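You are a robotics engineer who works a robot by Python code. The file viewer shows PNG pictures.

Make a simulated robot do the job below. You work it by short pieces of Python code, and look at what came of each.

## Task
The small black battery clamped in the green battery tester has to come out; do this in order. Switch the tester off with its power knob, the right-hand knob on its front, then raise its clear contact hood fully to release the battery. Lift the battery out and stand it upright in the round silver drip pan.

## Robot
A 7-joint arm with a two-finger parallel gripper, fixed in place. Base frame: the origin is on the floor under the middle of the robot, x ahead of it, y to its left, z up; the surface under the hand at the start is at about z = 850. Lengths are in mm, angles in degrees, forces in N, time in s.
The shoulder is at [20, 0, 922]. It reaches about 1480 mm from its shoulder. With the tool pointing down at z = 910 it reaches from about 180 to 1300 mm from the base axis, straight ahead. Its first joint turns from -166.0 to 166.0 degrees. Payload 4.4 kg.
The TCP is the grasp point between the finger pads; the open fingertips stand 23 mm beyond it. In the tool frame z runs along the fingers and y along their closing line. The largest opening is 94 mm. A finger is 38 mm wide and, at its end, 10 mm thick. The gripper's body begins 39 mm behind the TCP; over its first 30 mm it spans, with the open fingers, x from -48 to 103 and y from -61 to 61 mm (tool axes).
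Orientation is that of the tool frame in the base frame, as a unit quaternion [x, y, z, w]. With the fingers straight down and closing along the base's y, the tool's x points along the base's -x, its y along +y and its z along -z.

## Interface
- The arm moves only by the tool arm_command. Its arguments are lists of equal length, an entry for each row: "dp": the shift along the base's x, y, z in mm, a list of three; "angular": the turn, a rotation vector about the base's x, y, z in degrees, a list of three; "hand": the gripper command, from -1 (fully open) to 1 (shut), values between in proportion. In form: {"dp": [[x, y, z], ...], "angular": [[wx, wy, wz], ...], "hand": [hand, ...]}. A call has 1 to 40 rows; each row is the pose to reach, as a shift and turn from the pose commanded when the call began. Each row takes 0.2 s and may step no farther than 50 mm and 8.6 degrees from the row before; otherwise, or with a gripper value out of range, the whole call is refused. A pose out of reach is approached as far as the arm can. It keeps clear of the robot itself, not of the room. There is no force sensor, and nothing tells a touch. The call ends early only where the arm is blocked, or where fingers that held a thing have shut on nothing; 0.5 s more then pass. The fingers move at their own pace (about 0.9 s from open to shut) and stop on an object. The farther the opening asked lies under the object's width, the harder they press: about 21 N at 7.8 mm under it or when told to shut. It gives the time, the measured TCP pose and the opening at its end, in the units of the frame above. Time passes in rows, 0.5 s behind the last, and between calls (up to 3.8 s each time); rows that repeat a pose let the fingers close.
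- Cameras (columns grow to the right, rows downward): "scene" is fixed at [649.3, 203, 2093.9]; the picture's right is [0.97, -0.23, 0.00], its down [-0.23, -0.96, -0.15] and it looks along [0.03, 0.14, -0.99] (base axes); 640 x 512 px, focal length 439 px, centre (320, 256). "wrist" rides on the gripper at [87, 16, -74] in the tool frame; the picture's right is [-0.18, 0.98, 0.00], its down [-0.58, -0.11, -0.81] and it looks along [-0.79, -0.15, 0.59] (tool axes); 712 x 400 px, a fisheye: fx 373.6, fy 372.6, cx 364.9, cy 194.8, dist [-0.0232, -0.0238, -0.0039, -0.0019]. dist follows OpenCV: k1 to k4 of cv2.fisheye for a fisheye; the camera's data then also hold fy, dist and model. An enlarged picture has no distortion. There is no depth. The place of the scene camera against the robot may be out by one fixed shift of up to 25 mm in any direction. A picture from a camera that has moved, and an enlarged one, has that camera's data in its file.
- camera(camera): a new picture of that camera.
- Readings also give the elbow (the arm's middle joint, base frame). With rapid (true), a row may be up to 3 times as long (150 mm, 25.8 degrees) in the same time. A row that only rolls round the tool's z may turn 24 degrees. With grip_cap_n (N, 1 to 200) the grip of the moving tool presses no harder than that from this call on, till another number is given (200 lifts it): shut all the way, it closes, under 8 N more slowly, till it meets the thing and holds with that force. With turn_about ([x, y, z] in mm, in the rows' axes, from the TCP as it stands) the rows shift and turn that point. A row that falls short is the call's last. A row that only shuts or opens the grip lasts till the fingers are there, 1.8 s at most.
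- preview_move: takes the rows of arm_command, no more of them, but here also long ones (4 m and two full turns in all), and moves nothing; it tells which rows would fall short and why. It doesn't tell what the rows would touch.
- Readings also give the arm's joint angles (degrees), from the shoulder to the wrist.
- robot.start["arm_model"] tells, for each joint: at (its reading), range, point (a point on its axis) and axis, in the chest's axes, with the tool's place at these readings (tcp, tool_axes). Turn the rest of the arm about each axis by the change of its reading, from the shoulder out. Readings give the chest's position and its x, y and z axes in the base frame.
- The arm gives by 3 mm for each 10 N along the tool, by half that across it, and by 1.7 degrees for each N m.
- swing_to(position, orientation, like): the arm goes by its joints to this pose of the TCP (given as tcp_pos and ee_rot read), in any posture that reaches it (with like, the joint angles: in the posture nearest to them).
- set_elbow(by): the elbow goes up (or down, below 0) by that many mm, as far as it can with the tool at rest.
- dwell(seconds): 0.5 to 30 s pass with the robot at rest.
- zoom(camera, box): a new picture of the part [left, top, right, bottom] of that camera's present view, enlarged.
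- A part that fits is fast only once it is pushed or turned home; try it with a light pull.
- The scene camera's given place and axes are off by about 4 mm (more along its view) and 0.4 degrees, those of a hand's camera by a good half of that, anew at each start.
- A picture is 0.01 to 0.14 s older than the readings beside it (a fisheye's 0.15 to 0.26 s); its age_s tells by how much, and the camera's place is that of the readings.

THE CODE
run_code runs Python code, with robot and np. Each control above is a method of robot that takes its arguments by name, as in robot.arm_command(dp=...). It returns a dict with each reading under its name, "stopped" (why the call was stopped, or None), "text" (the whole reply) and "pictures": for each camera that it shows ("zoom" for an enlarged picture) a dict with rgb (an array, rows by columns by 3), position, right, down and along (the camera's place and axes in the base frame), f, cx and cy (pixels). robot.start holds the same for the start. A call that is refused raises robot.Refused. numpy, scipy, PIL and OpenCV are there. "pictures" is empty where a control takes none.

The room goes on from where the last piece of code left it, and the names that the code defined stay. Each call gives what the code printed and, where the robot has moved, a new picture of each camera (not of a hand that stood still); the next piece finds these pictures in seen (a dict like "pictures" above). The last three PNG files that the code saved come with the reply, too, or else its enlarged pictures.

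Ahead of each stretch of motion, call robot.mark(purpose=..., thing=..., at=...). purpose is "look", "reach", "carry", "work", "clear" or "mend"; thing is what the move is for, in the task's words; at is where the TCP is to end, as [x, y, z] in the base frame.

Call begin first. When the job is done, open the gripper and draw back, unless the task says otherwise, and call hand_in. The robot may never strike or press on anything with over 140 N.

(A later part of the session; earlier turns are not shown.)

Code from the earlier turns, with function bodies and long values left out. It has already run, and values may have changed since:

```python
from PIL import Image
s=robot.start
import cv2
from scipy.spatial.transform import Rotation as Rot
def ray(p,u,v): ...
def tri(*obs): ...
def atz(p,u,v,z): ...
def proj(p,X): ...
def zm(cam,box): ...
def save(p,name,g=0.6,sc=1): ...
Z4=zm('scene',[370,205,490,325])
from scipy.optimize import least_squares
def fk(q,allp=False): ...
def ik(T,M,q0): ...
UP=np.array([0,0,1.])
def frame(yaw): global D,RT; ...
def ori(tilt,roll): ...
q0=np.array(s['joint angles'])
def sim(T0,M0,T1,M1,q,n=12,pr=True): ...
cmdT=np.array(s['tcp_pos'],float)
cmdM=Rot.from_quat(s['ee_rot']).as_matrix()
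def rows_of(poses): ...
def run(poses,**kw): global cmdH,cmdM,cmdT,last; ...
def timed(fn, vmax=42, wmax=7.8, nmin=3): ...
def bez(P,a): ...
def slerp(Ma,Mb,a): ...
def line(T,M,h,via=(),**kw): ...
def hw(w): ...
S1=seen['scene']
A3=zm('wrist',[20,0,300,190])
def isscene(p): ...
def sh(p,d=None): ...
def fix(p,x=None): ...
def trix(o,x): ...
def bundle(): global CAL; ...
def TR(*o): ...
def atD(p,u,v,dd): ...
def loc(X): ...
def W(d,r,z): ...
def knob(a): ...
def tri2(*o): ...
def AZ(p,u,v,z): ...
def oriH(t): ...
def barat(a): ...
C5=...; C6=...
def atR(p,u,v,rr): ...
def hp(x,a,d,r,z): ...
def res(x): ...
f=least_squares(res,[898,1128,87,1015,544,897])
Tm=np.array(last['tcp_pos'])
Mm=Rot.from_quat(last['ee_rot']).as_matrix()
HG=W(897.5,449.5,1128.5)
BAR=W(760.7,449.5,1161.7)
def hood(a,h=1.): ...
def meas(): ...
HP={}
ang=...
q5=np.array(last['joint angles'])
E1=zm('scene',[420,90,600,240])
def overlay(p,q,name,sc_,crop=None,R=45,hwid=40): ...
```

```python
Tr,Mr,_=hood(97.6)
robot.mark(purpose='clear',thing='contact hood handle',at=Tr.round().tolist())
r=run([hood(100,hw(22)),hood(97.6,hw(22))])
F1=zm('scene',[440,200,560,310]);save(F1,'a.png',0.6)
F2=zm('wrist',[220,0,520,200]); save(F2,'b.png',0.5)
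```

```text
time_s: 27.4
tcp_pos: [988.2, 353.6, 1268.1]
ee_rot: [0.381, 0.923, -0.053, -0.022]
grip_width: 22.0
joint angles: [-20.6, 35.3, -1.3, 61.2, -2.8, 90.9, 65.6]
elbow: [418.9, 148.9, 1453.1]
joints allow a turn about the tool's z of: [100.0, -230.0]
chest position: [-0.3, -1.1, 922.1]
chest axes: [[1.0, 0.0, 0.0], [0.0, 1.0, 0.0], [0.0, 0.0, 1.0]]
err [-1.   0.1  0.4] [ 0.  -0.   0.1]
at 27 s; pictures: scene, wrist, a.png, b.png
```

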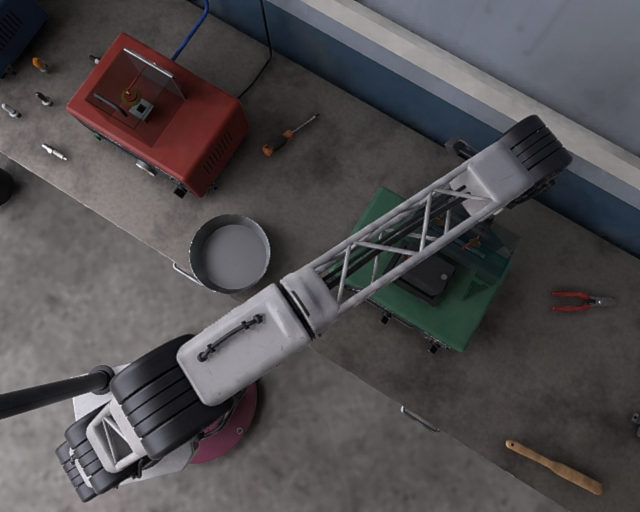

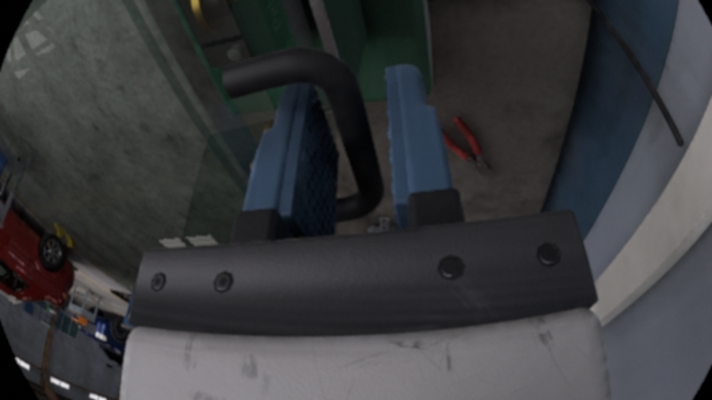

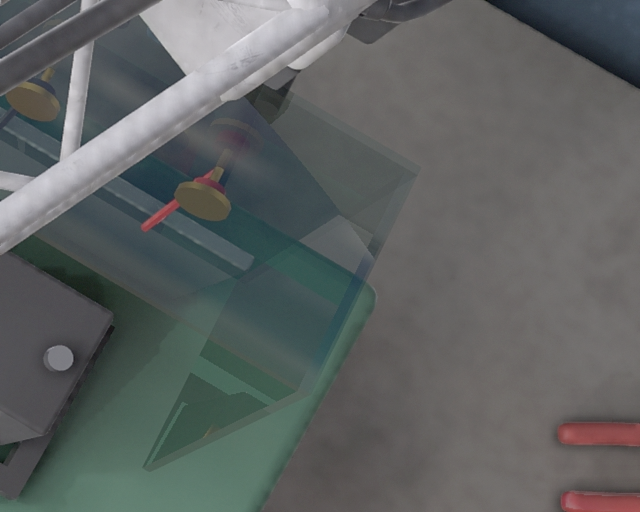

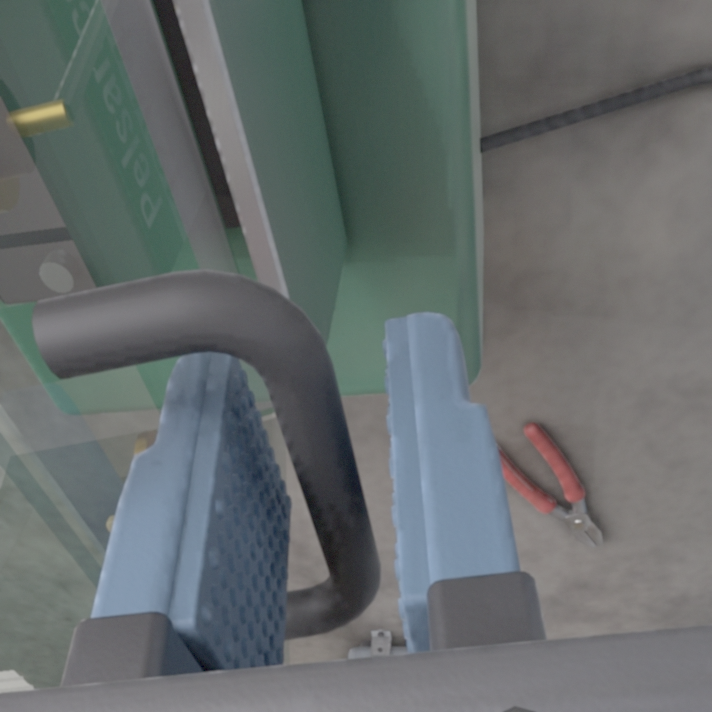

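```python
def boxpts(lo,hi,st=4):
    g=[np.linspace(l,h,max(2,int((h-l)/st)+1)) for l,h in zip(lo,hi)]
    P=np.stack(np.meshgrid(*g,indexing='ij'),-1).reshape(-1,3)
    return P[(np.isclose(P,lo)|np.isclose(P,hi)).any(1)]
camB=np.array([[-0.18,0.98,0],[-0.58,-0.11,-0.81],[-0.79,-0.15,0.59]]).T
TOOL={'rail':boxpts([-27,-51,-57],[27,51,-39]),
 'body':np.r_[boxpts([-30,-52,-100],[30,52,-55]),boxpts([-48,-30,-100],[-30,30,-55])],
 'cam':np.r_[boxpts([-13,-13,-26],[13,13,1])@camB.T+[87,16,-74],np.concatenate([boxpts([-5,-5,-5],[5,5,5])+np.array([35,6,-103])*(1-a)+np.array([95,17,-82])*a for a in np.linspace(0,1,12)]),
       np.array([bez([[35,6,-110],[100,18,-112],[105,19,-90]],a) for a in np.linspace(0,1,20)])]}
def cyl(R,h):
    return np.array([[r*np.cos(t),w,r*np.sin(t)] for t in np.linspace(0,2*np.pi,72) for w in np.linspace(-h,h,19) for r in ([R] if abs(w)<h else np.linspace(5,R,8))])
CY=cyl(45,45);FA=boxpts([-330,-41,-43],[-22,41,43],6);WB=boxpts([-36,-36,-150],[36,36,-100]);CB=boxpts([-60,-60,-15],[15,-45,15])
def robot_pts(T,M,w,q):
    out={k:v@M.T+T for k,v in TOOL.items()}
    f=np.r_[boxpts([-19,0,8],[19,10.5,23],3),boxpts([-20,0,-39],[20,15,8],3)]+[0,w/2,0]
    out['f+']=f@M.T+T;out['f-']=(f*[1,-1,1])@M.T+T
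    _,_,J=fk(q,True);c=T-177*M[:,2];fa=J[5]-J[4];fa/=np.linalg.norm(fa);ax=np.cross(fa,M[:,2]);ax/=np.linalg.norm(ax)
    B=np.c_[fa,ax,np.cross(fa,ax)]
    out['wrist']=np.r_[CY,CB]@B.T+c;out['fore']=FA@B.T+c;out['block']=WB@np.c_[np.cross(ax,M[:,2]),ax,M[:,2]].T+T
    return out
HA=97
ENV={'front':([740.5,354.5,1018],[745,544.7,1131],1),'left':([740.5,354.5,1018],[898,359,1131],1),'right':([740.5,540.2,1018],[898,544.7,1131],1),
 'top':([740.5,354.5,1126],[898,544.7,1131],1),'bar':([755.7,410,1156.7],[765.7,490,1166.7],1),'pins':([803,395,1105],[827,503,1127],1),
 'back':([898,354,1017],[908,545,1129],0),'tester':([703,262,850],[965,637,1017],0),'batt':([785,393,1017],[853,504,1103.7],0),
 'post':([809,485,1100],[821,497,1110],0),'frame':([768,376,1017],[870,521,1032],0)}
def clear(T,M,w,q,skip=(),n=3):
    rp=robot_pts(T,M,w,q);o=[]
    Rh=Rot.from_rotvec(RT*np.radians(HA)).as_matrix();L=np.c_[D,RT,UP]
    for k,X in rp.items():
        X0=X@L;X1=((X-HG)@Rh.T+HG)@L
        for e,(lo,hi,h) in ENV.items():
            if e in skip: continue
            Y=X1 if h else X0
            d=np.maximum(np.array(lo)-Y,Y-np.array(hi));sd=np.linalg.norm(np.maximum(d,0),axis=1)+np.minimum(d.max(1),0)
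            o.append((round(float(sd.min()),1),k,e))
    return sorted(o)[:n]
def oriB(th,ps): return oriH(90-th)@Rot.from_euler('y',ps,degrees=True).as_matrix()
def check(P,skip=(),n=3):
    q=np.array(last['joint angles'])
    for T,M,h in P:
        q=ik(T,M,q);print(loc(T),clear(T,M,(1-h)*47,q,skip,n))
    return q
for nm,u,v in [('FT',420,172),('FB',307,395),('RB',145,470)]:
    print(nm,loc(atR(F1,u,v,544.7)))
print([loc(hp([897.5,1128.5],97,d,544.7,z)) for d,z in [(740.5,1131),(740.5,1018),(898,1018)]])
Ta,Ma=cmdT.copy(),cmdM.copy();Tb=Ta-45*Ma[:,2]
Tp=W(705,455,1160);Mp=oriB(40,10)
def f(a):
    return (bez([Tb,Tb-95*Ma[:,2],W(800,452,1420),W(650,455,1400),Tp],a),slerp(Ma,Mp,a),hw(22+72*np.clip((a-0.2)/0.6,0,1)))
P=timed(f)
q=check(P)
print(robot.preview_move(**rows_of([(Tb,Ma,hw(22))]+P))['text'])
for th in (0,10,14,16,18,20,22):
  for ps in (0,10,15):
    M=oriB(th,ps);T=W(817,{0:475,10:460,15:452}[ps],1073+0.4*th+0.4*ps);qq=ik(T,M,q);print(th,ps,clear(T,M,94,qq,n=6))
```

```text
FT [ 920.3  544.7 1285.8]
FB [ 814.1  544.7 1300.6]
RB [ 788.8  544.7 1141.9]
[array([ 919.1,  544.7, 1284. ]), array([ 807. ,  544.7, 1297.8]), array([ 787.8,  544.7, 1141.5])]
[ 954.8  449.5 1325.6] [(23.8, 'f-', 'front'), (23.8, 'f-', 'top'), (37.7, 'f-', 'bar')]
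[ 946.2  449.7 1350.4] [(43.8, 'f-', 'front'), (43.8, 'f-', 'top'), (57.1, 'f+', 'front')]
[ 916.3  450.2 1376. ] [(63.1, 'f-', 'front'), (67.3, 'f-', 'top'), (70.4, 'f+', 'front')]
[ 878.7  450.9 1388.6] [(67.6, 'f-', 'front'), (81.1, 'f+', 'front'), (84.1, 'f+', 'top')]
[ 839.1  451.6 1391.9] [(62.5, 'f-', 'front'), (83.2, 'f+', 'front'), (94.4, 'f-', 'right')]
[ 799.7  452.3 1387. ] [(63.4, 'f-', 'front'), (77.9, 'f+', 'front'), (94.8, 'f-', 'right')]
[ 762.5  453.  1373.2] [(65.5, 'f+', 'front'), (78.4, 'f-', 'front'), (96.8, 'f+', 'right')]
[ 730.9  453.7 1349.3] [(54.3, 'f+', 'front'), (89.5, 'f+', 'right'), (93.3, 'f+', 'left')]
[ 708.8  454.3 1316.4] [(44.0, 'f+', 'front'), (83.5, 'f+', 'right'), (87.5, 'f+', 'left')]
[ 697.4  454.6 1278.4] [(47.0, 'f+', 'front'), (84.2, 'f+', 'right'), (88.2, 'f+', 'left')]
[ 694.6  454.9 1238.8] [(61.4, 'f+', 'front'), (83.5, 'f+', 'right'), (87.9, 'f+', 'left')]
[ 697.7  455.  1199.1] [(79.8, 'f+', 'right'), (81.6, 'f+', 'front'), (84.4, 'f+', 'left')]
[ 702.2  455.  1173. ] [(76.7, 'f+', 'right'), (81.2, 'f+', 'left'), (84.6, 'f+', 'batt')]
[ 705.  455. 1160.] [(72.0, 'f+', 'batt'), (75.0, 'f+', 'right'), (79.6, 'f+', 'left')]
every row is in reach
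0 0 [(-2.2, 'fore', 'front'), (-2.2, 'wrist', 'front'), (-1.4, 'cam', 'left'), (2.0, 'rail', 'post'), (3.0, 'wrist', 'right'), (8.3, 'rail', 'batt')]
0 10 [(-2.2, 'wrist', 'front'), (-2.2, 'wrist', 'right'), (-1.9, 'fore', 'front'), (-1.0, 'cam', 'left'), (0.7, 'rail', 'post'), (4.8, 'block', 'right')]
0 15 [(-2.2, 'wrist', 'front'), (-2.2, 'wrist', 'right'), (-1.8, 'fore', 'front'), (-0.3, 'rail', 'post'), (-0.0, 'cam', 'left'), (0.7, 'block', 'right')]
10 0 [(-2.1, 'wrist', 'front'), (-1.4, 'cam', 'left'), (1.2, 'fore', 'front'), (3.6, 'wrist', 'right'), (5.1, 'rail', 'post'), (6.9, 'f+', 'batt')]
10 10 [(-2.0, 'wrist', 'front'), (-1.7, 'wrist', 'right'), (-1.0, 'cam', 'left'), (3.9, 'fore', 'front'), (3.9, 'rail', 'post'), (4.2, 'block', 'right')]
10 15 [(-2.1, 'wrist', 'front'), (-1.9, 'wrist', 'right'), (-0.0, 'cam', 'left'), (0.7, 'block', 'right'), (2.9, 'rail', 'post'), (4.2, 'fore', 'front')]
14 0 [(-2.1, 'wrist', 'front'), (-1.4, 'cam', 'left'), (6.2, 'f+', 'batt'), (6.9, 'rail', 'post'), (7.1, 'rail', 'batt'), (8.0, 'f-', 'batt')]
14 10 [(-2.1, 'wrist', 'front'), (-1.0, 'cam', 'left'), (5.3, 'rail', 'post'), (5.5, 'rail', 'batt'), (7.0, 'f+', 'batt'), (7.1, 'wrist', 'right')]
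14 15 [(-2.1, 'wrist', 'front'), (-0.0, 'cam', 'left'), (2.4, 'wrist', 'right'), (4.1, 'rail', 'post'), (4.4, 'rail', 'batt'), (7.0, 'f-', 'batt')]
16 0 [(-1.7, 'wrist', 'front'), (-1.4, 'cam', 'left'), (5.7, 'f+', 'batt'), (6.8, 'f-', 'batt'), (7.0, 'rail', 'batt'), (7.5, 'rail', 'post')]
16 10 [(-1.7, 'wrist', 'front'), (-1.0, 'cam', 'left'), (5.6, 'rail', 'batt'), (6.0, 'f-', 'batt'), (6.2, 'rail', 'post'), (6.8, 'f+', 'batt')]
16 15 [(-1.4, 'wrist', 'front'), (-0.0, 'cam', 'left'), (4.3, 'rail', 'batt'), (5.0, 'rail', 'post'), (5.7, 'f-', 'batt'), (6.7, 'wrist', 'right')]
18 0 [(-1.4, 'cam', 'left'), (1.1, 'wrist', 'front'), (5.5, 'f+', 'batt'), (5.6, 'f-', 'batt'), (6.8, 'rail', 'batt'), (8.2, 'rail', 'post')]
18 10 [(-1.6, 'wrist', 'front'), (-1.0, 'cam', 'left'), (4.7, 'f-', 'batt'), (5.6, 'rail', 'batt'), (6.7, 'f+', 'batt'), (6.9, 'rail', 'post')]
18 15 [(-1.2, 'wrist', 'front'), (0.7, 'cam', 'left'), (4.3, 'f-', 'batt'), (4.4, 'rail', 'batt'), (5.9, 'rail', 'post'), (7.4, 'f+', 'batt')]
20 0 [(-1.4, 'cam', 'left'), (4.3, 'f-', 'batt'), (5.1, 'wrist', 'front'), (5.6, 'f+', 'batt'), (6.7, 'rail', 'batt'), (7.7, 'f-', 'frame')]
20 10 [(-0.2, 'cam', 'left'), (2.7, 'wrist', 'front'), (3.3, 'f-', 'batt'), (5.3, 'rail', 'batt'), (6.8, 'f+', 'batt'), (7.6, 'rail', 'post')]
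20 15 [(1.4, 'cam', 'left'), (2.9, 'f-', 'batt'), (2.9, 'wrist', 'front'), (4.5, 'rail', 'batt'), (6.6, 'rail', 'post'), (7.5, 'f+', 'batt')]
22 0 [(-1.4, 'cam', 'left'), (3.0, 'f-', 'batt'), (5.5, 'f+', 'batt'), (6.8, 'rail', 'batt'), (6.9, 'f-', 'frame'), (9.8, 'wrist', 'front')]
22 10 [(0.4, 'cam', 'left'), (1.9, 'f-', 'batt'), (5.2, 'rail', 'batt'), (6.9, 'f+', 'batt'), (8.2, 'f-', 'frame'), (8.2, 'wrist', 'front')]
22 15 [(1.4, 'f-', 'batt'), (1.8, 'cam', 'left'), (4.2, 'rail', 'batt'), (7.2, 'rail', 'post'), (7.7, 'f+', 'batt'), (8.4, 'wrist', 'front')]
at 27 s; pictures: scene, wrist
```

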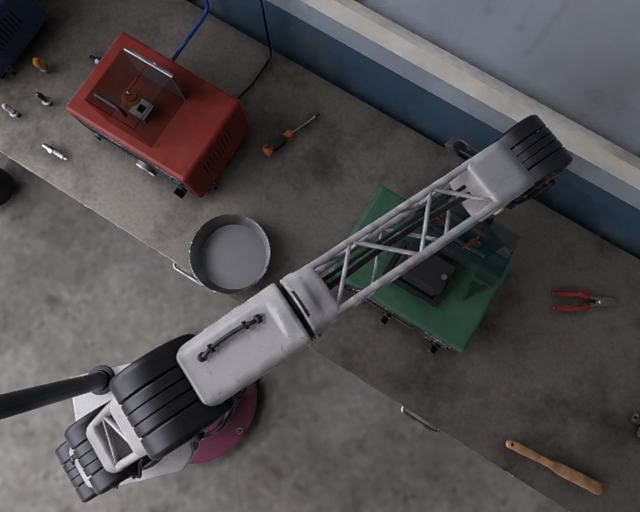

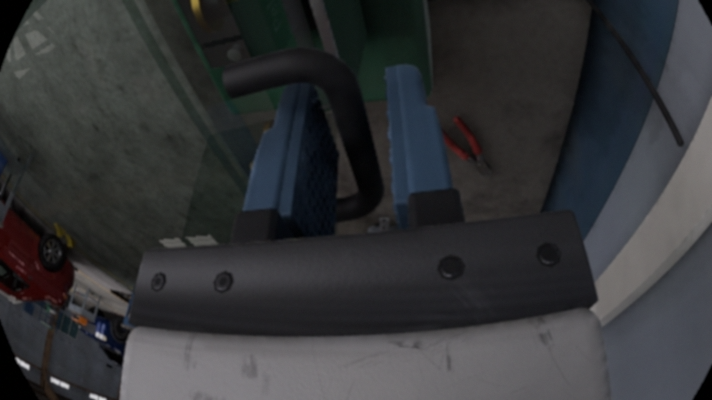

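```python
def oriB(th,ps,side=1):
    M=oriH(90-th)
    if side<0: M=M@Rot.from_euler('z',180,degrees=True).as_matrix()
    return M@Rot.from_euler('y',ps,degrees=True).as_matrix()
def gpose(th,ps,side,rt,railgap=4,reargap=4):
    M=oriB(th,ps,side);M0=oriB(th,0,1)
    # rear top edge reargap inside rear pad; front top edge railgap below the rail
    y=M0[:,1];z=M0[:,2]
    ty=W(853,0,1103.7)@y-(47-reargap)
    dep=39*np.cos(np.radians(ps))-27*abs(np.sin(np.radians(ps)))-railgap
    tz=W(785,0,1103.7)@z+dep
    T=ty*y+tz*z+rt*RT
    ov=(T+23*M[:,2]-W(853,0,1103.7))@z
    return T,M,ov
for side in (1,-1):
  qs=q.copy()
  if side<0: qs[6]-=180
  for th in (10,14,18,22):
    for ps,off in ((10,20),(15,11),(20,2),(25,-7),(30,-16)):
      T,M,ov=gpose(th,ps,side,449.5+side*off);qq=ik(T,M,qs)
      print(side,th,ps,'ov',round(ov),'q7',round(qq[6]),clear(T,M,94,qq,skip=('batt',),n=4))
```

```text
1 10 10 ov 41 q7 49 [(-2.2, 'wrist', 'front'), (-2.1, 'wrist', 'right'), (-1.8, 'block', 'right'), (3.4, 'rail', 'post')]
1 10 15 ov 37 q7 47 [(-2.2, 'wrist', 'front'), (-1.9, 'wrist', 'right'), (-1.8, 'block', 'right'), (2.2, 'rail', 'post')]
1 10 20 ov 33 q7 45 [(-2.2, 'block', 'right'), (-2.2, 'wrist', 'right'), (-2.1, 'wrist', 'front'), (2.2, 'rail', 'post')]
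1 10 25 ov 29 q7 43 [(-2.2, 'block', 'right'), (-2.2, 'wrist', 'front'), (-2.2, 'wrist', 'right'), (2.7, 'rail', 'post')]
1 10 30 ov 24 q7 42 [(-2.2, 'wrist', 'front'), (-2.1, 'wrist', 'right'), (-1.7, 'block', 'right'), (7.8, 'body', 'post')]
1 14 10 ov 36 q7 46 [(-2.2, 'wrist', 'front'), (1.8, 'block', 'right'), (2.9, 'wrist', 'right'), (4.8, 'rail', 'post')]
1 14 15 ov 32 q7 43 [(-2.2, 'wrist', 'front'), (-0.4, 'wrist', 'right'), (2.8, 'block', 'right'), (3.7, 'rail', 'post')]
1 14 20 ov 29 q7 41 [(-2.1, 'wrist', 'front'), (-2.0, 'wrist', 'right'), (3.7, 'rail', 'post'), (3.8, 'block', 'right')]
1 14 25 ov 24 q7 40 [(-2.2, 'wrist', 'right'), (-1.5, 'wrist', 'front'), (2.1, 'block', 'right'), (4.0, 'rail', 'post')]
1 14 30 ov 20 q7 38 [(-2.2, 'wrist', 'right'), (-1.7, 'wrist', 'front'), (0.7, 'block', 'right'), (9.0, 'body', 'post')]
1 18 10 ov 31 q7 43 [(0.7, 'wrist', 'front'), (6.1, 'body', 'right'), (6.5, 'rail', 'post'), (6.7, 'block', 'right')]
1 18 15 ov 28 q7 40 [(1.8, 'wrist', 'front'), (5.5, 'rail', 'post'), (7.0, 'wrist', 'right'), (7.5, 'body', 'right')]
1 18 20 ov 24 q7 38 [(2.1, 'wrist', 'right'), (2.6, 'wrist', 'front'), (5.5, 'rail', 'post'), (9.4, 'body', 'right')]
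1 18 25 ov 20 q7 36 [(-2.0, 'wrist', 'right'), (4.2, 'wrist', 'front'), (5.7, 'rail', 'post'), (8.1, 'block', 'right')]
1 18 30 ov 15 q7 35 [(-2.1, 'wrist', 'right'), (5.9, 'block', 'right'), (6.2, 'wrist', 'front'), (10.2, 'rail', 'post')]
1 22 10 ov 27 q7 39 [(6.1, 'body', 'right'), (6.1, 'f-', 'frame'), (8.2, 'rail', 'post'), (9.6, 'cam', 'left')]
1 22 15 ov 23 q7 36 [(7.3, 'rail', 'post'), (7.5, 'body', 'right'), (7.8, 'f-', 'frame'), (10.7, 'cam', 'left')]
1 22 20 ov 20 q7 34 [(7.3, 'rail', 'post'), (8.5, 'wrist', 'right'), (9.4, 'body', 'right'), (9.9, 'f-', 'frame')]
1 22 25 ov 15 q7 32 [(2.8, 'wrist', 'right'), (7.5, 'rail', 'post'), (11.9, 'body', 'right'), (12.4, 'f-', 'frame')]
1 22 30 ov 11 q7 31 [(-1.8, 'wrist', 'right'), (11.0, 'block', 'right'), (11.3, 'rail', 'post'), (12.0, 'body', 'post')]
-1 10 10 ov 41 q7 -112 [(-2.2, 'wrist', 'left'), (2.0, 'fore', 'front'), (2.0, 'fore', 'left'), (2.3, 'wrist', 'front')]
-1 10 15 ov 37 q7 -107 [(-2.2, 'wrist', 'left'), (4.0, 'wrist', 'front'), (4.7, 'fore', 'left'), (5.8, 'fore', 'front')]
-1 10 20 ov 33 q7 -101 [(-2.1, 'wrist', 'left'), (1.1, 'wrist', 'front'), (4.0, 'block', 'left'), (8.0, 'fore', 'left')]
-1 10 25 ov 29 q7 -95 [(-2.2, 'wrist', 'left'), (-1.3, 'wrist', 'front'), (1.9, 'block', 'left'), (10.0, 'fore', 'left')]
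-1 10 30 ov 24 q7 -89 [(-2.2, 'wrist', 'left'), (-1.9, 'wrist', 'front'), (-0.4, 'block', 'left'), (10.0, 'fore', 'left')]
-1 14 10 ov 36 q7 -113 [(2.7, 'wrist', 'left'), (4.3, 'wrist', 'front'), (5.9, 'body', 'left'), (9.8, 'f+', 'frame')]
-1 14 15 ov 32 q7 -107 [(-2.2, 'wrist', 'left'), (7.3, 'body', 'left'), (8.9, 'block', 'left'), (9.6, 'wrist', 'front')]
-1 14 20 ov 29 q7 -100 [(-2.2, 'wrist', 'left'), (5.4, 'block', 'left'), (9.2, 'body', 'left'), (10.5, 'wrist', 'front')]
-1 14 25 ov 24 q7 -94 [(-2.2, 'wrist', 'left'), (2.2, 'block', 'left'), (5.7, 'wrist', 'front'), (11.7, 'body', 'left')]
-1 14 30 ov 20 q7 -86 [(-2.1, 'wrist', 'left'), (-1.5, 'block', 'left'), (2.4, 'wrist', 'front'), (14.9, 'body', 'left')]
-1 18 10 ov 31 q7 -115 [(5.9, 'body', 'left'), (6.9, 'wrist', 'left'), (7.7, 'f+', 'frame'), (8.9, 'wrist', 'front')]
-1 18 15 ov 28 q7 -108 [(-1.1, 'wrist', 'left'), (7.3, 'body', 'left'), (9.5, 'f+', 'frame'), (12.1, 'block', 'left')]
-1 18 20 ov 24 q7 -100 [(-2.1, 'wrist', 'left'), (7.2, 'block', 'left'), (9.2, 'body', 'left'), (11.7, 'f+', 'frame')]
-1 18 25 ov 20 q7 -92 [(-2.2, 'wrist', 'left'), (2.3, 'block', 'left'), (11.7, 'body', 'left'), (14.3, 'f+', 'frame')]
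-1 18 30 ov 15 q7 -84 [(-2.2, 'wrist', 'left'), (-2.1, 'block', 'left'), (11.0, 'wrist', 'front'), (14.9, 'body', 'left')]
-1 22 10 ov 27 q7 -117 [(5.9, 'body', 'left'), (6.1, 'f+', 'frame'), (11.1, 'wrist', 'left'), (16.4, 'wrist', 'front')]
-1 22 15 ov 23 q7 -109 [(4.5, 'wrist', 'left'), (7.3, 'body', 'left'), (7.8, 'f+', 'frame'), (16.0, 'block', 'left')]
-1 22 20 ov 20 q7 -100 [(-1.8, 'wrist', 'left'), (9.0, 'block', 'left'), (9.2, 'body', 'left'), (9.9, 'f+', 'frame')]
-1 22 25 ov 15 q7 -91 [(-2.2, 'wrist', 'left'), (1.8, 'block', 'left'), (11.7, 'body', 'left'), (12.4, 'f+', 'frame')]
-1 22 30 ov 11 q7 -81 [(-2.1, 'block', 'left'), (-0.7, 'wrist', 'left'), (14.9, 'body', 'left'), (15.3, 'f+', 'frame')]
at 27 s; pictures: none, as the robot has not moved
```

```python
Ta,Ma=cmdT.copy(),cmdM.copy();Tb=Ta-45*Ma[:,2]
robot.mark(purpose='clear',thing='contact hood handle',at=Tb.round().tolist())
r=run([(Ta+(Tb-Ta)*a,Ma,hw(22)) for a in (0.2,0.55,1)],grip_cap_n=200)
Tp=W(725,457,1135);Mp=oriB(38,15)
def f(a):
    return (bez([Tb,Tb-80*Ma[:,2],W(800,452,1400),W(640,455,1410),Tp],a),slerp(Ma,Mp,a),hw(22+72*np.clip((a-0.2)/0.6,0,1)))
P=timed(f)
q=check(P,n=2)
pv=robot.preview_move(**rows_of(P))['text'];print(pv)
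if 'every row' in pv:
    robot.mark(purpose='reach',thing='battery',at=Tp.round().tolist())
    r=run(P)
    G1=zm('scene',[370,180,530,320]);save(G1,'a.png',0.5,1.6)
    G2=zm('wrist',[120,0,400,200]);save(G2,'b.png',0.45,1.3)
    G3=zm('wrist',[430,0,712,260]);save(G3,'c.png',0.6,1.3)
```

```text
time_s: 28.5
tcp_pos: [991.9, 357.4, 1310.5]
ee_rot: [0.381, 0.923, -0.053, -0.022]
grip_width: 22.0
joint angles: [-20.7, 36.4, -2.8, 57.3, -2.8, 95.1, 65.4]
elbow: [419.9, 149.7, 1447.1]
joints allow a turn about the tool's z of: [100.0, -230.0]
chest position: [-0.3, -1.1, 922.1]
chest axes: [[1.0, 0.0, 0.0], [0.0, 1.0, 0.0], [0.0, 0.0, 1.0]]
err [-0.9  0.2 -1.9] [ 0.  -0.   0.1]
[ 954.2  449.5 1325.7] [(23.5, 'f-', 'front'), (23.5, 'f-', 'top')]
[ 941.6  449.8 1348.9] [(41.2, 'f-', 'front'), (41.2, 'f-', 'top')]
[ 907.2  450.4 1369.4] [(54.5, 'f-', 'front'), (62.4, 'f-', 'top')]
[ 868.2  451.1 1378.8] [(55.6, 'f-', 'front'), (70.1, 'f+', 'front')]
[ 828.   451.8 1380.7] [(50.8, 'f-', 'front'), (70.6, 'f+', 'front')]
[ 788.3  452.7 1374.6] [(59.3, 'f-', 'front'), (64.0, 'f+', 'front')]
[ 751.6  453.6 1358.5] [(51.7, 'f+', 'front'), (83.2, 'f-', 'front')]
[ 723.2  454.5 1330.3] [(40.3, 'f+', 'front'), (83.0, 'f+', 'right')]
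[ 707.8  455.2 1293.4] [(35.7, 'f+', 'front'), (80.0, 'f+', 'right')]
[ 703.5  455.8 1253.4] [(46.9, 'f+', 'front'), (77.5, 'rail', 'front')]
[ 706.6  456.3 1213.3] [(65.4, 'f+', 'front'), (75.2, 'f+', 'right')]
[ 714.3  456.7 1173.8] [(70.2, 'f+', 'right'), (76.9, 'f+', 'left')]
[ 721.2  456.9 1147.9] [(52.2, 'f+', 'batt'), (58.5, 'f+', 'post')]
[ 725.  457. 1135.] [(39.4, 'f+', 'batt'), (47.0, 'f+', 'post')]
every row is in reach
time_s: 31.6
tcp_pos: [836.8, 190.7, 1134.6]
ee_rot: [0.321, 0.881, 0.347, 0.009]
grip_width: 93.9
joint angles: [-6.1, 10.3, 9.5, 101.9, 49.8, 48.9, 15.3]
elbow: [240.1, 23.8, 1554.9]
joints allow a turn about the tool's z of: [150.0, -190.0]
chest position: [-0.3, -1.1, 922.1]
chest axes: [[1.0, 0.0, 0.0], [0.0, 1.0, 0.0], [0.0, 0.0, 1.0]]
err [ 1.   1.2 -0.4] [ 0.2  0.1 -0.2]
at 32 s; pictures: scene, wrist, a.png, b.png, c.png
```

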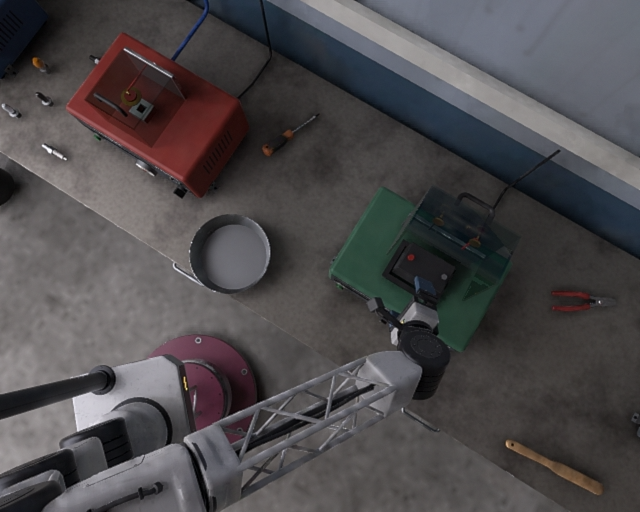

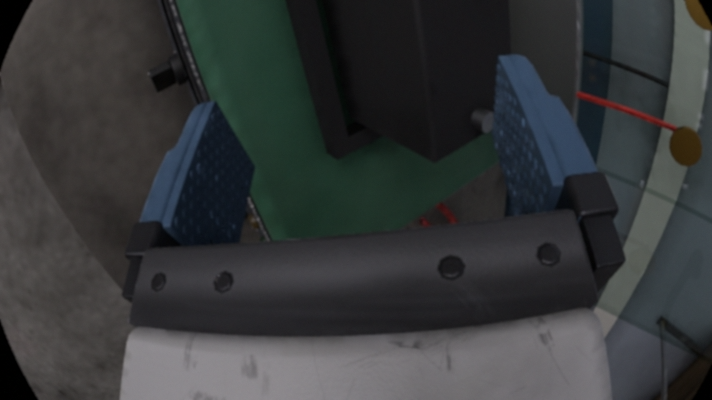

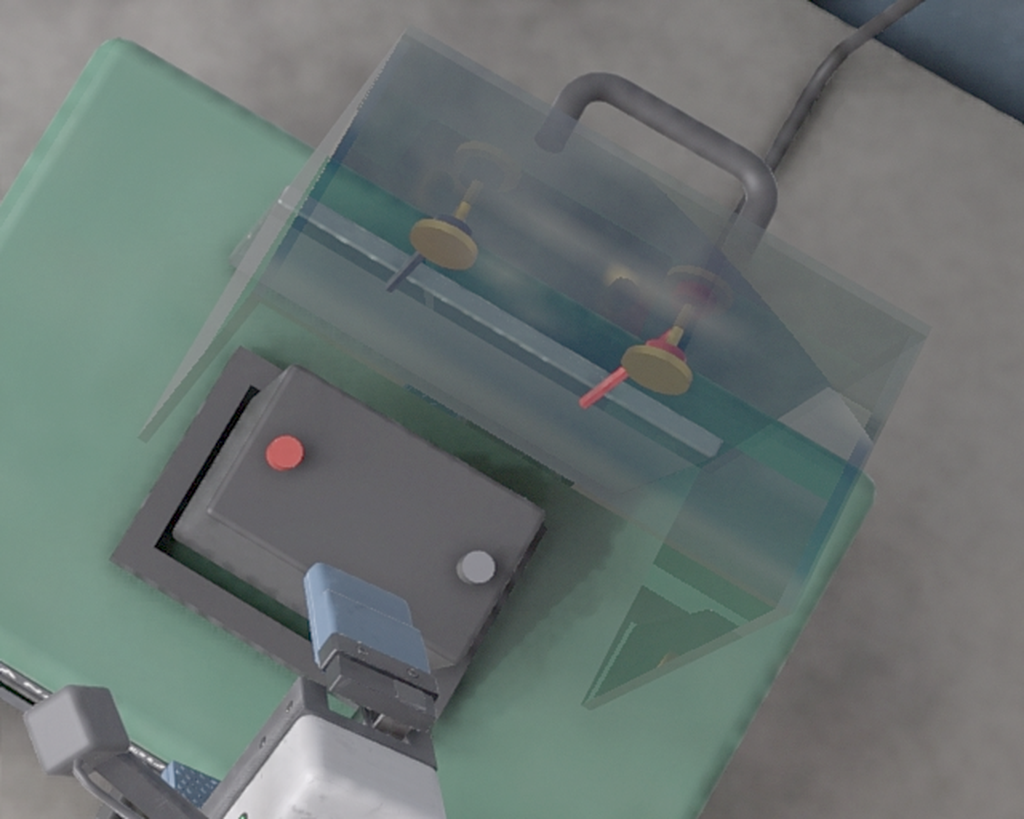

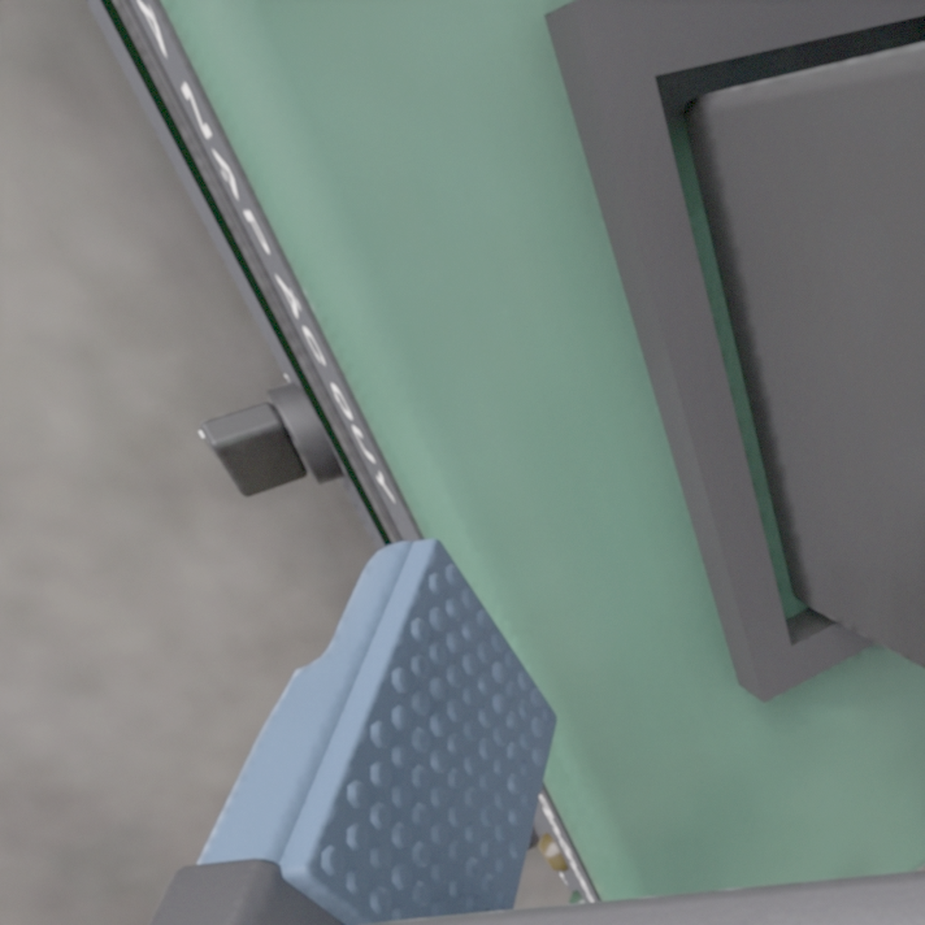

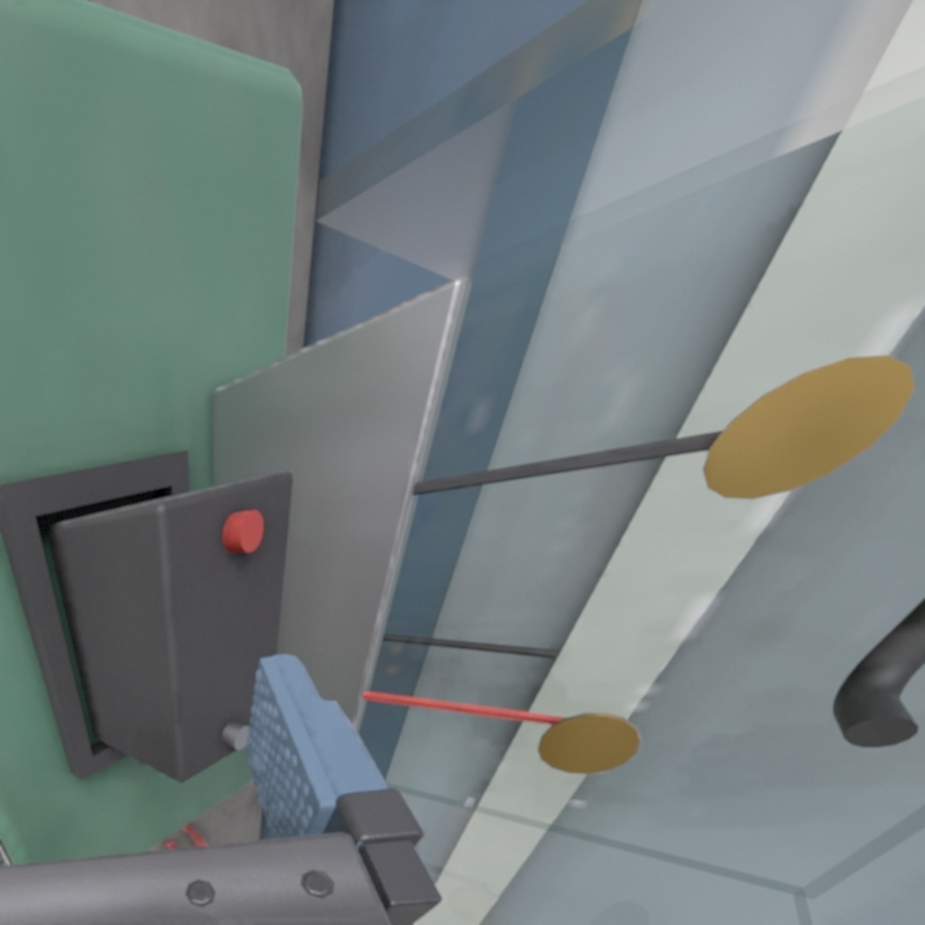

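```python
g1=lambda u,v:(G1,u/1.6,v/1.6);g2=lambda u,v:(G2,u/1.3,v/1.3);g3=lambda u,v:(G3,u/1.3,v/1.3)
for k,o in {'red post':[g1(285,452),g3(252,531)],'top FL':[g1(210,512),g3(162,508)],'top BL':[g1(292,367),g3(289,475)],'top FR':[g1(457,666),g3(181,780)],
 'frame out FL':[g1(112,555),g2(551,12)],'frame in FL':[g1(155,546),g2(655,76)],'frame out BL':[g1(242,347),g3(187,452)],'frame in BL':[g1(252,387),g3(171,488)],
 'bot FL':[g1(172,534),g2(688,108)],'hood RB left':[g1(140,437),g3(319,203)],'hood RB left in':[g1(147,442),g3(317,221)],'disc L':[g1(442,247),g3(809,426)],'disc R':[g1(655,371),g3(589,744)],
 'plate':[g1(283,195),g3(460,282)],'hood FT right':[g1(922,333),g3(802,893)],'foot':[g1(550,138),g3(880,727)]}.items():
    t=TR(*o);print(k,loc(t[0]),t[1])
print('front wall edge',[AZ(*g1(u,v),1299) for u,v in [(256,297),(410,388),(574,484),(790,615)]])
print(loc(atR(*g1(790,615),544.7)),loc(atR(*g1(586,710),544.7)),loc(atR(*g1(931,327),544.7)))
print('top',[AZ(*g1(u,v),1103.7) for u,v in [(208,513),(291,364),(545,511),(458,668)]])
print('frame FR top/bottom',loc(atR(*g2(764,701),521)),loc(atR(*g2(739,682),521)),'in',loc(atR(*g2(791,643),509)),'batt bot FR',loc(atR(*g2(794,596),504)))
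G4=zm('wrist',[560,100,712,400]);save(G4,'c.png',0.7,1.3)
G5=zm('scene',[355,265,475,410])
q6=np.array(last['joint angles']);Tm=np.array(last['tcp_pos']);Mm=Rot.from_quat(last['ee_rot']).as_matrix()
def over2(p,name,sc_=2):
    Tm=np.array(last['tcp_pos']);Mm=Rot.from_quat(last['ee_rot']).as_matrix()
    a=(255*(p['rgb']/255.)**0.55).astype(np.uint8);a=cv2.resize(a,None,fx=sc_,fy=sc_,interpolation=cv2.INTER_CUBIC);pp=fix(p)
    rp=robot_pts(Tm,Mm,last['grip_width'],np.array(last['joint angles']))
    rp['cam']=(boxpts([-13,-13,-26],[13,13,1])@camB.T+[87,16,-74])@Mm.T+Tm;rp['wrist']=rp['wrist'][:len(CY)]
    for k,col in (('cam',(255,0,0)),('wrist',(255,255,0)),('f+',(0,255,255)),('rail',(255,0,255))):
        L=np.array([proj(pp,X) for X in rp[k]])*sc_
        cv2.polylines(a,[cv2.convexHull(L.round().astype(np.int32))],True,col,1)
    Image.fromarray(a).save(name)
over2(G5,'a.png')
```

```text
red post [ 821.   407.1 1107. ] [0.3, 0.3]
top FL [ 787.2  394.8 1098.2] [0.5, 0.5]
top BL [ 853.8  393.9 1097.1] [0.1, 0.1]
top FR [ 787.9  505.4 1094.8] [1.9, 1.9]
frame out FL [ 766.   376.3 1015.2] [0.4, 0.4]
frame in FL [ 776.5  388.6 1028.8] [0.5, 0.5]
frame out BL [ 868.2  377.  1028.1] [0.4, 0.4]
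frame in BL [ 855.6  389.2 1028.5] [0.2, 0.2]
bot FL [ 786.4  393.4 1019.5] [0.3, 0.3]
hood RB left [ 789.1  355.6 1143.8] [0.4, 0.4]
hood RB left in [ 788.4  358.2 1144.4] [0.2, 0.2]
disc L [ 888.8  406.9 1209.6] [0.8, 0.8]
disc R [ 889.8  491.8 1208.9] [0.5, 0.5]
plate [ 904.5  354.9 1119.6] [0.1, 0.1]
hood FT right [ 922.3  545.1 1277.3] [0.2, 0.2]
foot [ 912.6  445.2 1255.8] [32.6, 32.6]
front wall edge [array([ 814.2,  356.5, 1299. ]), array([ 814.4,  411.7, 1299. ]), array([ 814.9,  469.8, 1299. ]), array([ 814.4,  545.8, 1299. ])]
[ 813.3  544.7 1302.8] [ 787.6  544.7 1145.3] [ 923.3  544.7 1283.2]
top [array([ 785.5,  394.4, 1103.7]), array([ 852.9,  392.3, 1103.7]), array([ 854.6,  504.3, 1103.7]), array([ 784.4,  505.7, 1103.7])]
frame FR top/bottom [ 765.   521.  1027.3] [ 765.4  521.  1013.1] in [ 777.3  509.  1026.9] batt bot FR [ 788.2  504.  1013.8]
at 32 s; pictures: c.png, a.png
```

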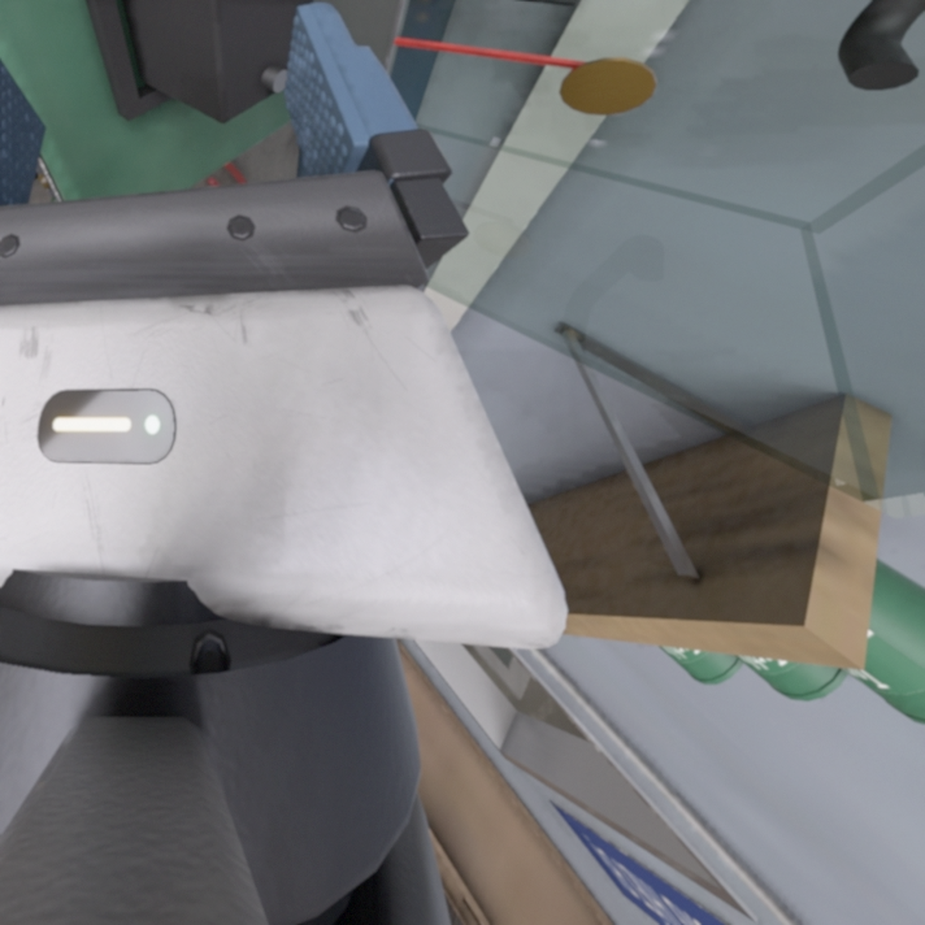

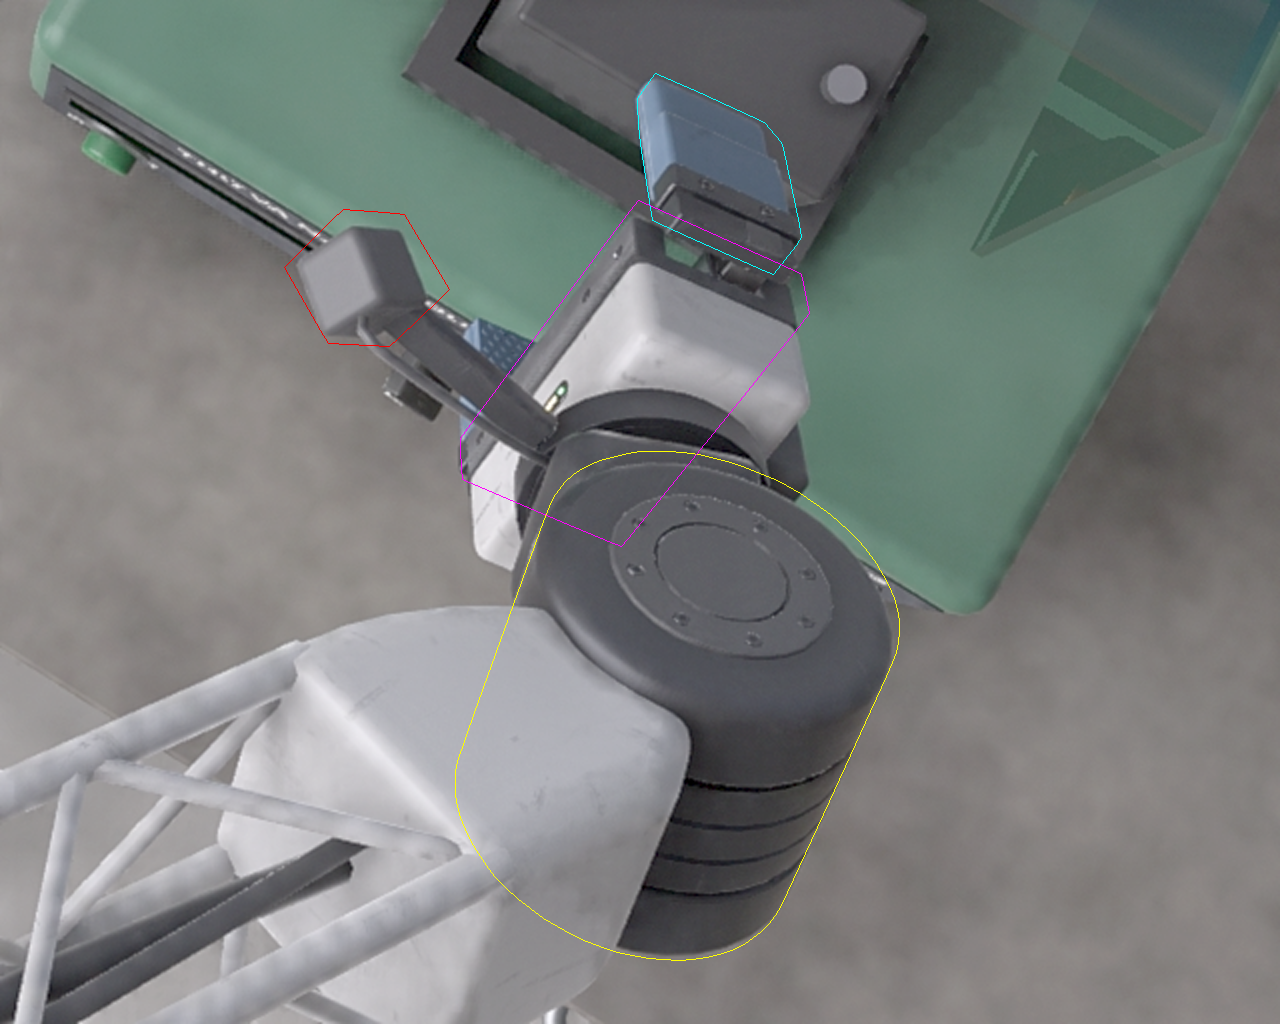

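```python
t=TR(g1(788,613),(G4,882/1.3,503/1.3));print(loc(t[0]),t[1])
t=TR(g1(545,511),(A3,362,298));print(loc(t[0]),t[1])
t=TR(g1(477,567),(F2,57,275),(C5,36,297));print('post',loc(t[0]),t[1])
HA=98.3;ZT=1100.
ENV.update(batt=([785,393,1015],[855,506,ZT],0),post=([814,485,1100],[827,498,ZT+8],0),post2=([814,401,1100],[827,414,ZT+8],0),frame=([765.5,376,1015],[868,521,1029],0),tester=([703,262,850],[965,637,1015],0))
TOOL['cam'][:len(boxpts([-13,-13,-26],[13,13,1]))]=(boxpts([-13,-13,-26],[13,13,1])*0.92)@camB.T+[87,16,-74]
A0=W(855,0,ZT);PS=15;RTG=455.5
def apose(th,ov,gap,A=A0,w=94,rt=None):
    M=oriB(th,PS);M0=oriB(th,0)
    T=A-(w/2-gap)*M0[:,1]+(ov-23*np.cos(np.radians(PS)))*M0[:,2]+(RTG if rt is None else rt)*RT
    return T,M,hw(w)
for ov,ths in ((-12,(26,30,34)),(0,(22,25,28)),(15,(19,22,25)),(28,(16,18,20)),(31,(15,16,17,18))):
    for th in ths:
        T,M,h=apose(th,ov,3.5);qq=ik(T,M,q6);print(ov,th,loc(T),clear(T,M,94,qq,n=6))
T,M,h=apose(17,29,3.5)
for q3 in (0,10,35,60,85):
    qs=q6.copy();qs[2]=q3;qs[1]-=(q3-9.5)/2;qq=ik(T,M,qs);print(qq.round(),fk(qq,True)[2][3].round(),clear(T,M,94,qq,skip=('batt','post','left'),n=2))
```

```text
[ 816.1  545.5 1295.7] [0.8, 0.8]
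[ 854.3  503.8 1103.8] [0.5, 0.5]
post [ 818.9  489.5 1112.7] [1.8, 1.8, 2.8]
-12 26 [ 800.9  455.5 1111.7] [(7.9, 'f+', 'batt'), (13.5, 'body', 'right'), (14.4, 'f-', 'batt'), (17.6, 'cam', 'left'), (26.8, 'wrist', 'front'), (28.0, 'f+', 'post')]
-12 30 [ 800.2  455.5 1107.9] [(7.9, 'f+', 'batt'), (11.9, 'f-', 'batt'), (16.0, 'body', 'right'), (23.9, 'cam', 'left'), (26.6, 'f+', 'post'), (26.7, 'f-', 'frame')]
-12 34 [ 799.8  455.5 1104. ] [(7.8, 'f+', 'batt'), (9.0, 'f-', 'batt'), (17.9, 'body', 'right'), (20.4, 'f-', 'frame'), (25.1, 'f+', 'post'), (25.8, 'rail', 'batt')]
0 22 [ 806.3  455.5 1104.3] [(3.5, 'f+', 'batt'), (9.9, 'cam', 'left'), (12.1, 'f-', 'batt'), (12.5, 'body', 'right'), (12.5, 'wrist', 'front'), (24.2, 'block', 'right')]
0 25 [ 806.2  455.5 1101.8] [(3.5, 'f+', 'batt'), (9.9, 'f-', 'batt'), (11.6, 'cam', 'left'), (12.5, 'body', 'right'), (23.3, 'wrist', 'front'), (23.4, 'rail', 'batt')]
0 28 [ 806.2  455.5 1099.2] [(3.5, 'f+', 'batt'), (7.6, 'f-', 'batt'), (12.5, 'body', 'right'), (14.9, 'cam', 'left'), (19.2, 'f-', 'frame'), (20.0, 'rail', 'batt')]
15 19 [ 811.5  455.5 1092.7] [(3.5, 'f+', 'batt'), (4.8, 'wrist', 'front'), (7.6, 'cam', 'left'), (9.1, 'f-', 'batt'), (12.5, 'body', 'right'), (15.1, 'rail', 'batt')]
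15 22 [ 812.   455.5 1090.4] [(3.5, 'f+', 'batt'), (6.4, 'f-', 'batt'), (8.5, 'cam', 'left'), (11.7, 'rail', 'batt'), (12.5, 'body', 'right'), (14.7, 'f-', 'frame')]
15 25 [ 812.5  455.5 1088.2] [(3.5, 'f+', 'batt'), (3.6, 'f-', 'batt'), (8.5, 'rail', 'batt'), (9.3, 'cam', 'left'), (10.3, 'f-', 'frame'), (12.5, 'body', 'right')]
28 16 [ 814.8  455.5 1082.5] [(1.3, 'wrist', 'front'), (3.5, 'f+', 'batt'), (5.7, 'cam', 'left'), (5.8, 'rail', 'batt'), (5.9, 'rail', 'post'), (7.2, 'wrist', 'right')]
28 18 [ 815.4  455.5 1081.1] [(3.3, 'rail', 'batt'), (3.5, 'f+', 'batt'), (4.7, 'rail', 'post'), (5.9, 'f-', 'batt'), (6.2, 'cam', 'left'), (6.8, 'wrist', 'front')]
28 20 [ 816.1  455.5 1079.7] [(1.0, 'rail', 'batt'), (3.5, 'f+', 'batt'), (3.7, 'rail', 'post'), (3.8, 'f-', 'batt'), (5.5, 'f-', 'frame'), (6.6, 'cam', 'left')]
31 15 [ 815.3  455.5 1080.3] [(0.5, 'wrist', 'front'), (3.5, 'f+', 'batt'), (3.6, 'rail', 'post'), (4.1, 'rail', 'batt'), (4.7, 'wrist', 'right'), (5.7, 'cam', 'left')]
31 16 [ 815.6  455.5 1079.6] [(2.9, 'rail', 'batt'), (2.9, 'rail', 'post'), (3.1, 'wrist', 'front'), (3.5, 'f+', 'batt'), (5.7, 'cam', 'left'), (6.3, 'wrist', 'right')]
31 17 [ 816.   455.5 1078.9] [(1.7, 'rail', 'batt'), (2.3, 'rail', 'post'), (3.5, 'f+', 'batt'), (5.4, 'wrist', 'front'), (5.7, 'cam', 'left'), (6.0, 'f-', 'batt')]
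31 18 [ 816.3  455.5 1078.2] [(0.5, 'rail', 'batt'), (1.8, 'rail', 'post'), (3.5, 'f+', 'batt'), (5.0, 'f-', 'batt'), (5.6, 'f-', 'frame'), (5.8, 'cam', 'left')]
[-12.  25.   0.  95.  26.  57.  41.] [ 343.   68. 1514.] [(4.4, 'wrist', 'front'), (8.7, 'wrist', 'right')]
[-12.  20.  10.  89.  26.  58.  41.] [ 340.   68. 1508.] [(4.5, 'wrist', 'front'), (8.7, 'wrist', 'right')]
[-12.   8.  34.  73.  25.  61.  43.] [ 326.   65. 1473.] [(4.3, 'wrist', 'front'), (8.5, 'wrist', 'right')]
[-12.  -2.  58.  54.  24.  66.  46.] [ 306.   60. 1410.] [(4.6, 'wrist', 'front'), (7.6, 'block', 'right')]
[-12. -10.  81.  31.  23.  74.  49.] [ 288.   56. 1320.] [(4.5, 'wrist', 'front'), (6.2, 'block', 'right')]
at 32 s; pictures: none, as the robot has not moved
```

```python
Ta=cmdT.copy();Te,Me,_=apose(22,10,4)
def f(a):
    return (bez([Ta,W(795,456,1122),W(803,455.5,1116),Te],a),oriB(38-16*a,PS),-1)
P=timed(f,vmax=20,wmax=4)
q=check(P,n=3)
pv=robot.preview_move(**rows_of(P))['text'];print(pv)
if 'every row' in pv:
    robot.mark(purpose='reach',thing='battery',at=Te.round().tolist())
    r=run(P)
    H1=zm('scene',[370,215,520,355]);over2(H1,'a.png',1.6)
    H2=zm('wrist',[170,0,580,230]);save(H2,'b.png',0.45,1.5)
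```

```text
[ 730.9  456.9 1133.9] [(41.0, 'f+', 'batt'), (46.7, 'f+', 'post'), (57.0, 'f+', 'post2')]
[ 742.8  456.7 1131.6] [(37.8, 'f+', 'batt'), (37.9, 'f+', 'post'), (47.9, 'f+', 'post2')]
[ 760.4  456.5 1127.8] [(29.2, 'f+', 'post'), (32.3, 'f+', 'batt'), (37.4, 'f+', 'post2')]
[ 777.9  456.1 1123.1] [(24.5, 'f+', 'post'), (25.5, 'f+', 'batt'), (25.9, 'body', 'right')]
[ 794.3  455.8 1116.4] [(15.6, 'f+', 'batt'), (18.1, 'body', 'right'), (18.4, 'f-', 'batt')]
[ 804.7  455.6 1107.3] [(4.9, 'f+', 'batt'), (11.0, 'f-', 'batt'), (12.4, 'body', 'right')]
[ 808.8  455.5 1099.7] [(4.4, 'f+', 'batt'), (8.7, 'f-', 'batt'), (9.8, 'cam', 'left')]
[ 810.6  455.5 1095.2] [(4.0, 'f+', 'batt'), (7.9, 'f-', 'batt'), (8.8, 'cam', 'left')]
every row is in reach
time_s: 33.5
tcp_pos: [896.0, 253.2, 1093.5]
ee_rot: [0.348, 0.909, 0.224, -0.048]
grip_width: 93.9
joint angles: [-11.4, 20.1, 7.1, 92.4, 30.7, 54.8, 36.6]
elbow: [325.6, 61.3, 1518.2]
joints allow a turn about the tool's z of: [130.0, -210.0]
chest position: [-0.3, -1.1, 922.1]
chest axes: [[1.0, 0.0001, 0.0], [-0.0001, 1.0, 0.0], [0.0, 0.0, 1.0]]
err [ 0.8  2.1 -1.7] [0.1 0.2 0.2]
at 34 s; pictures: scene, wrist, a.png, b.png
```

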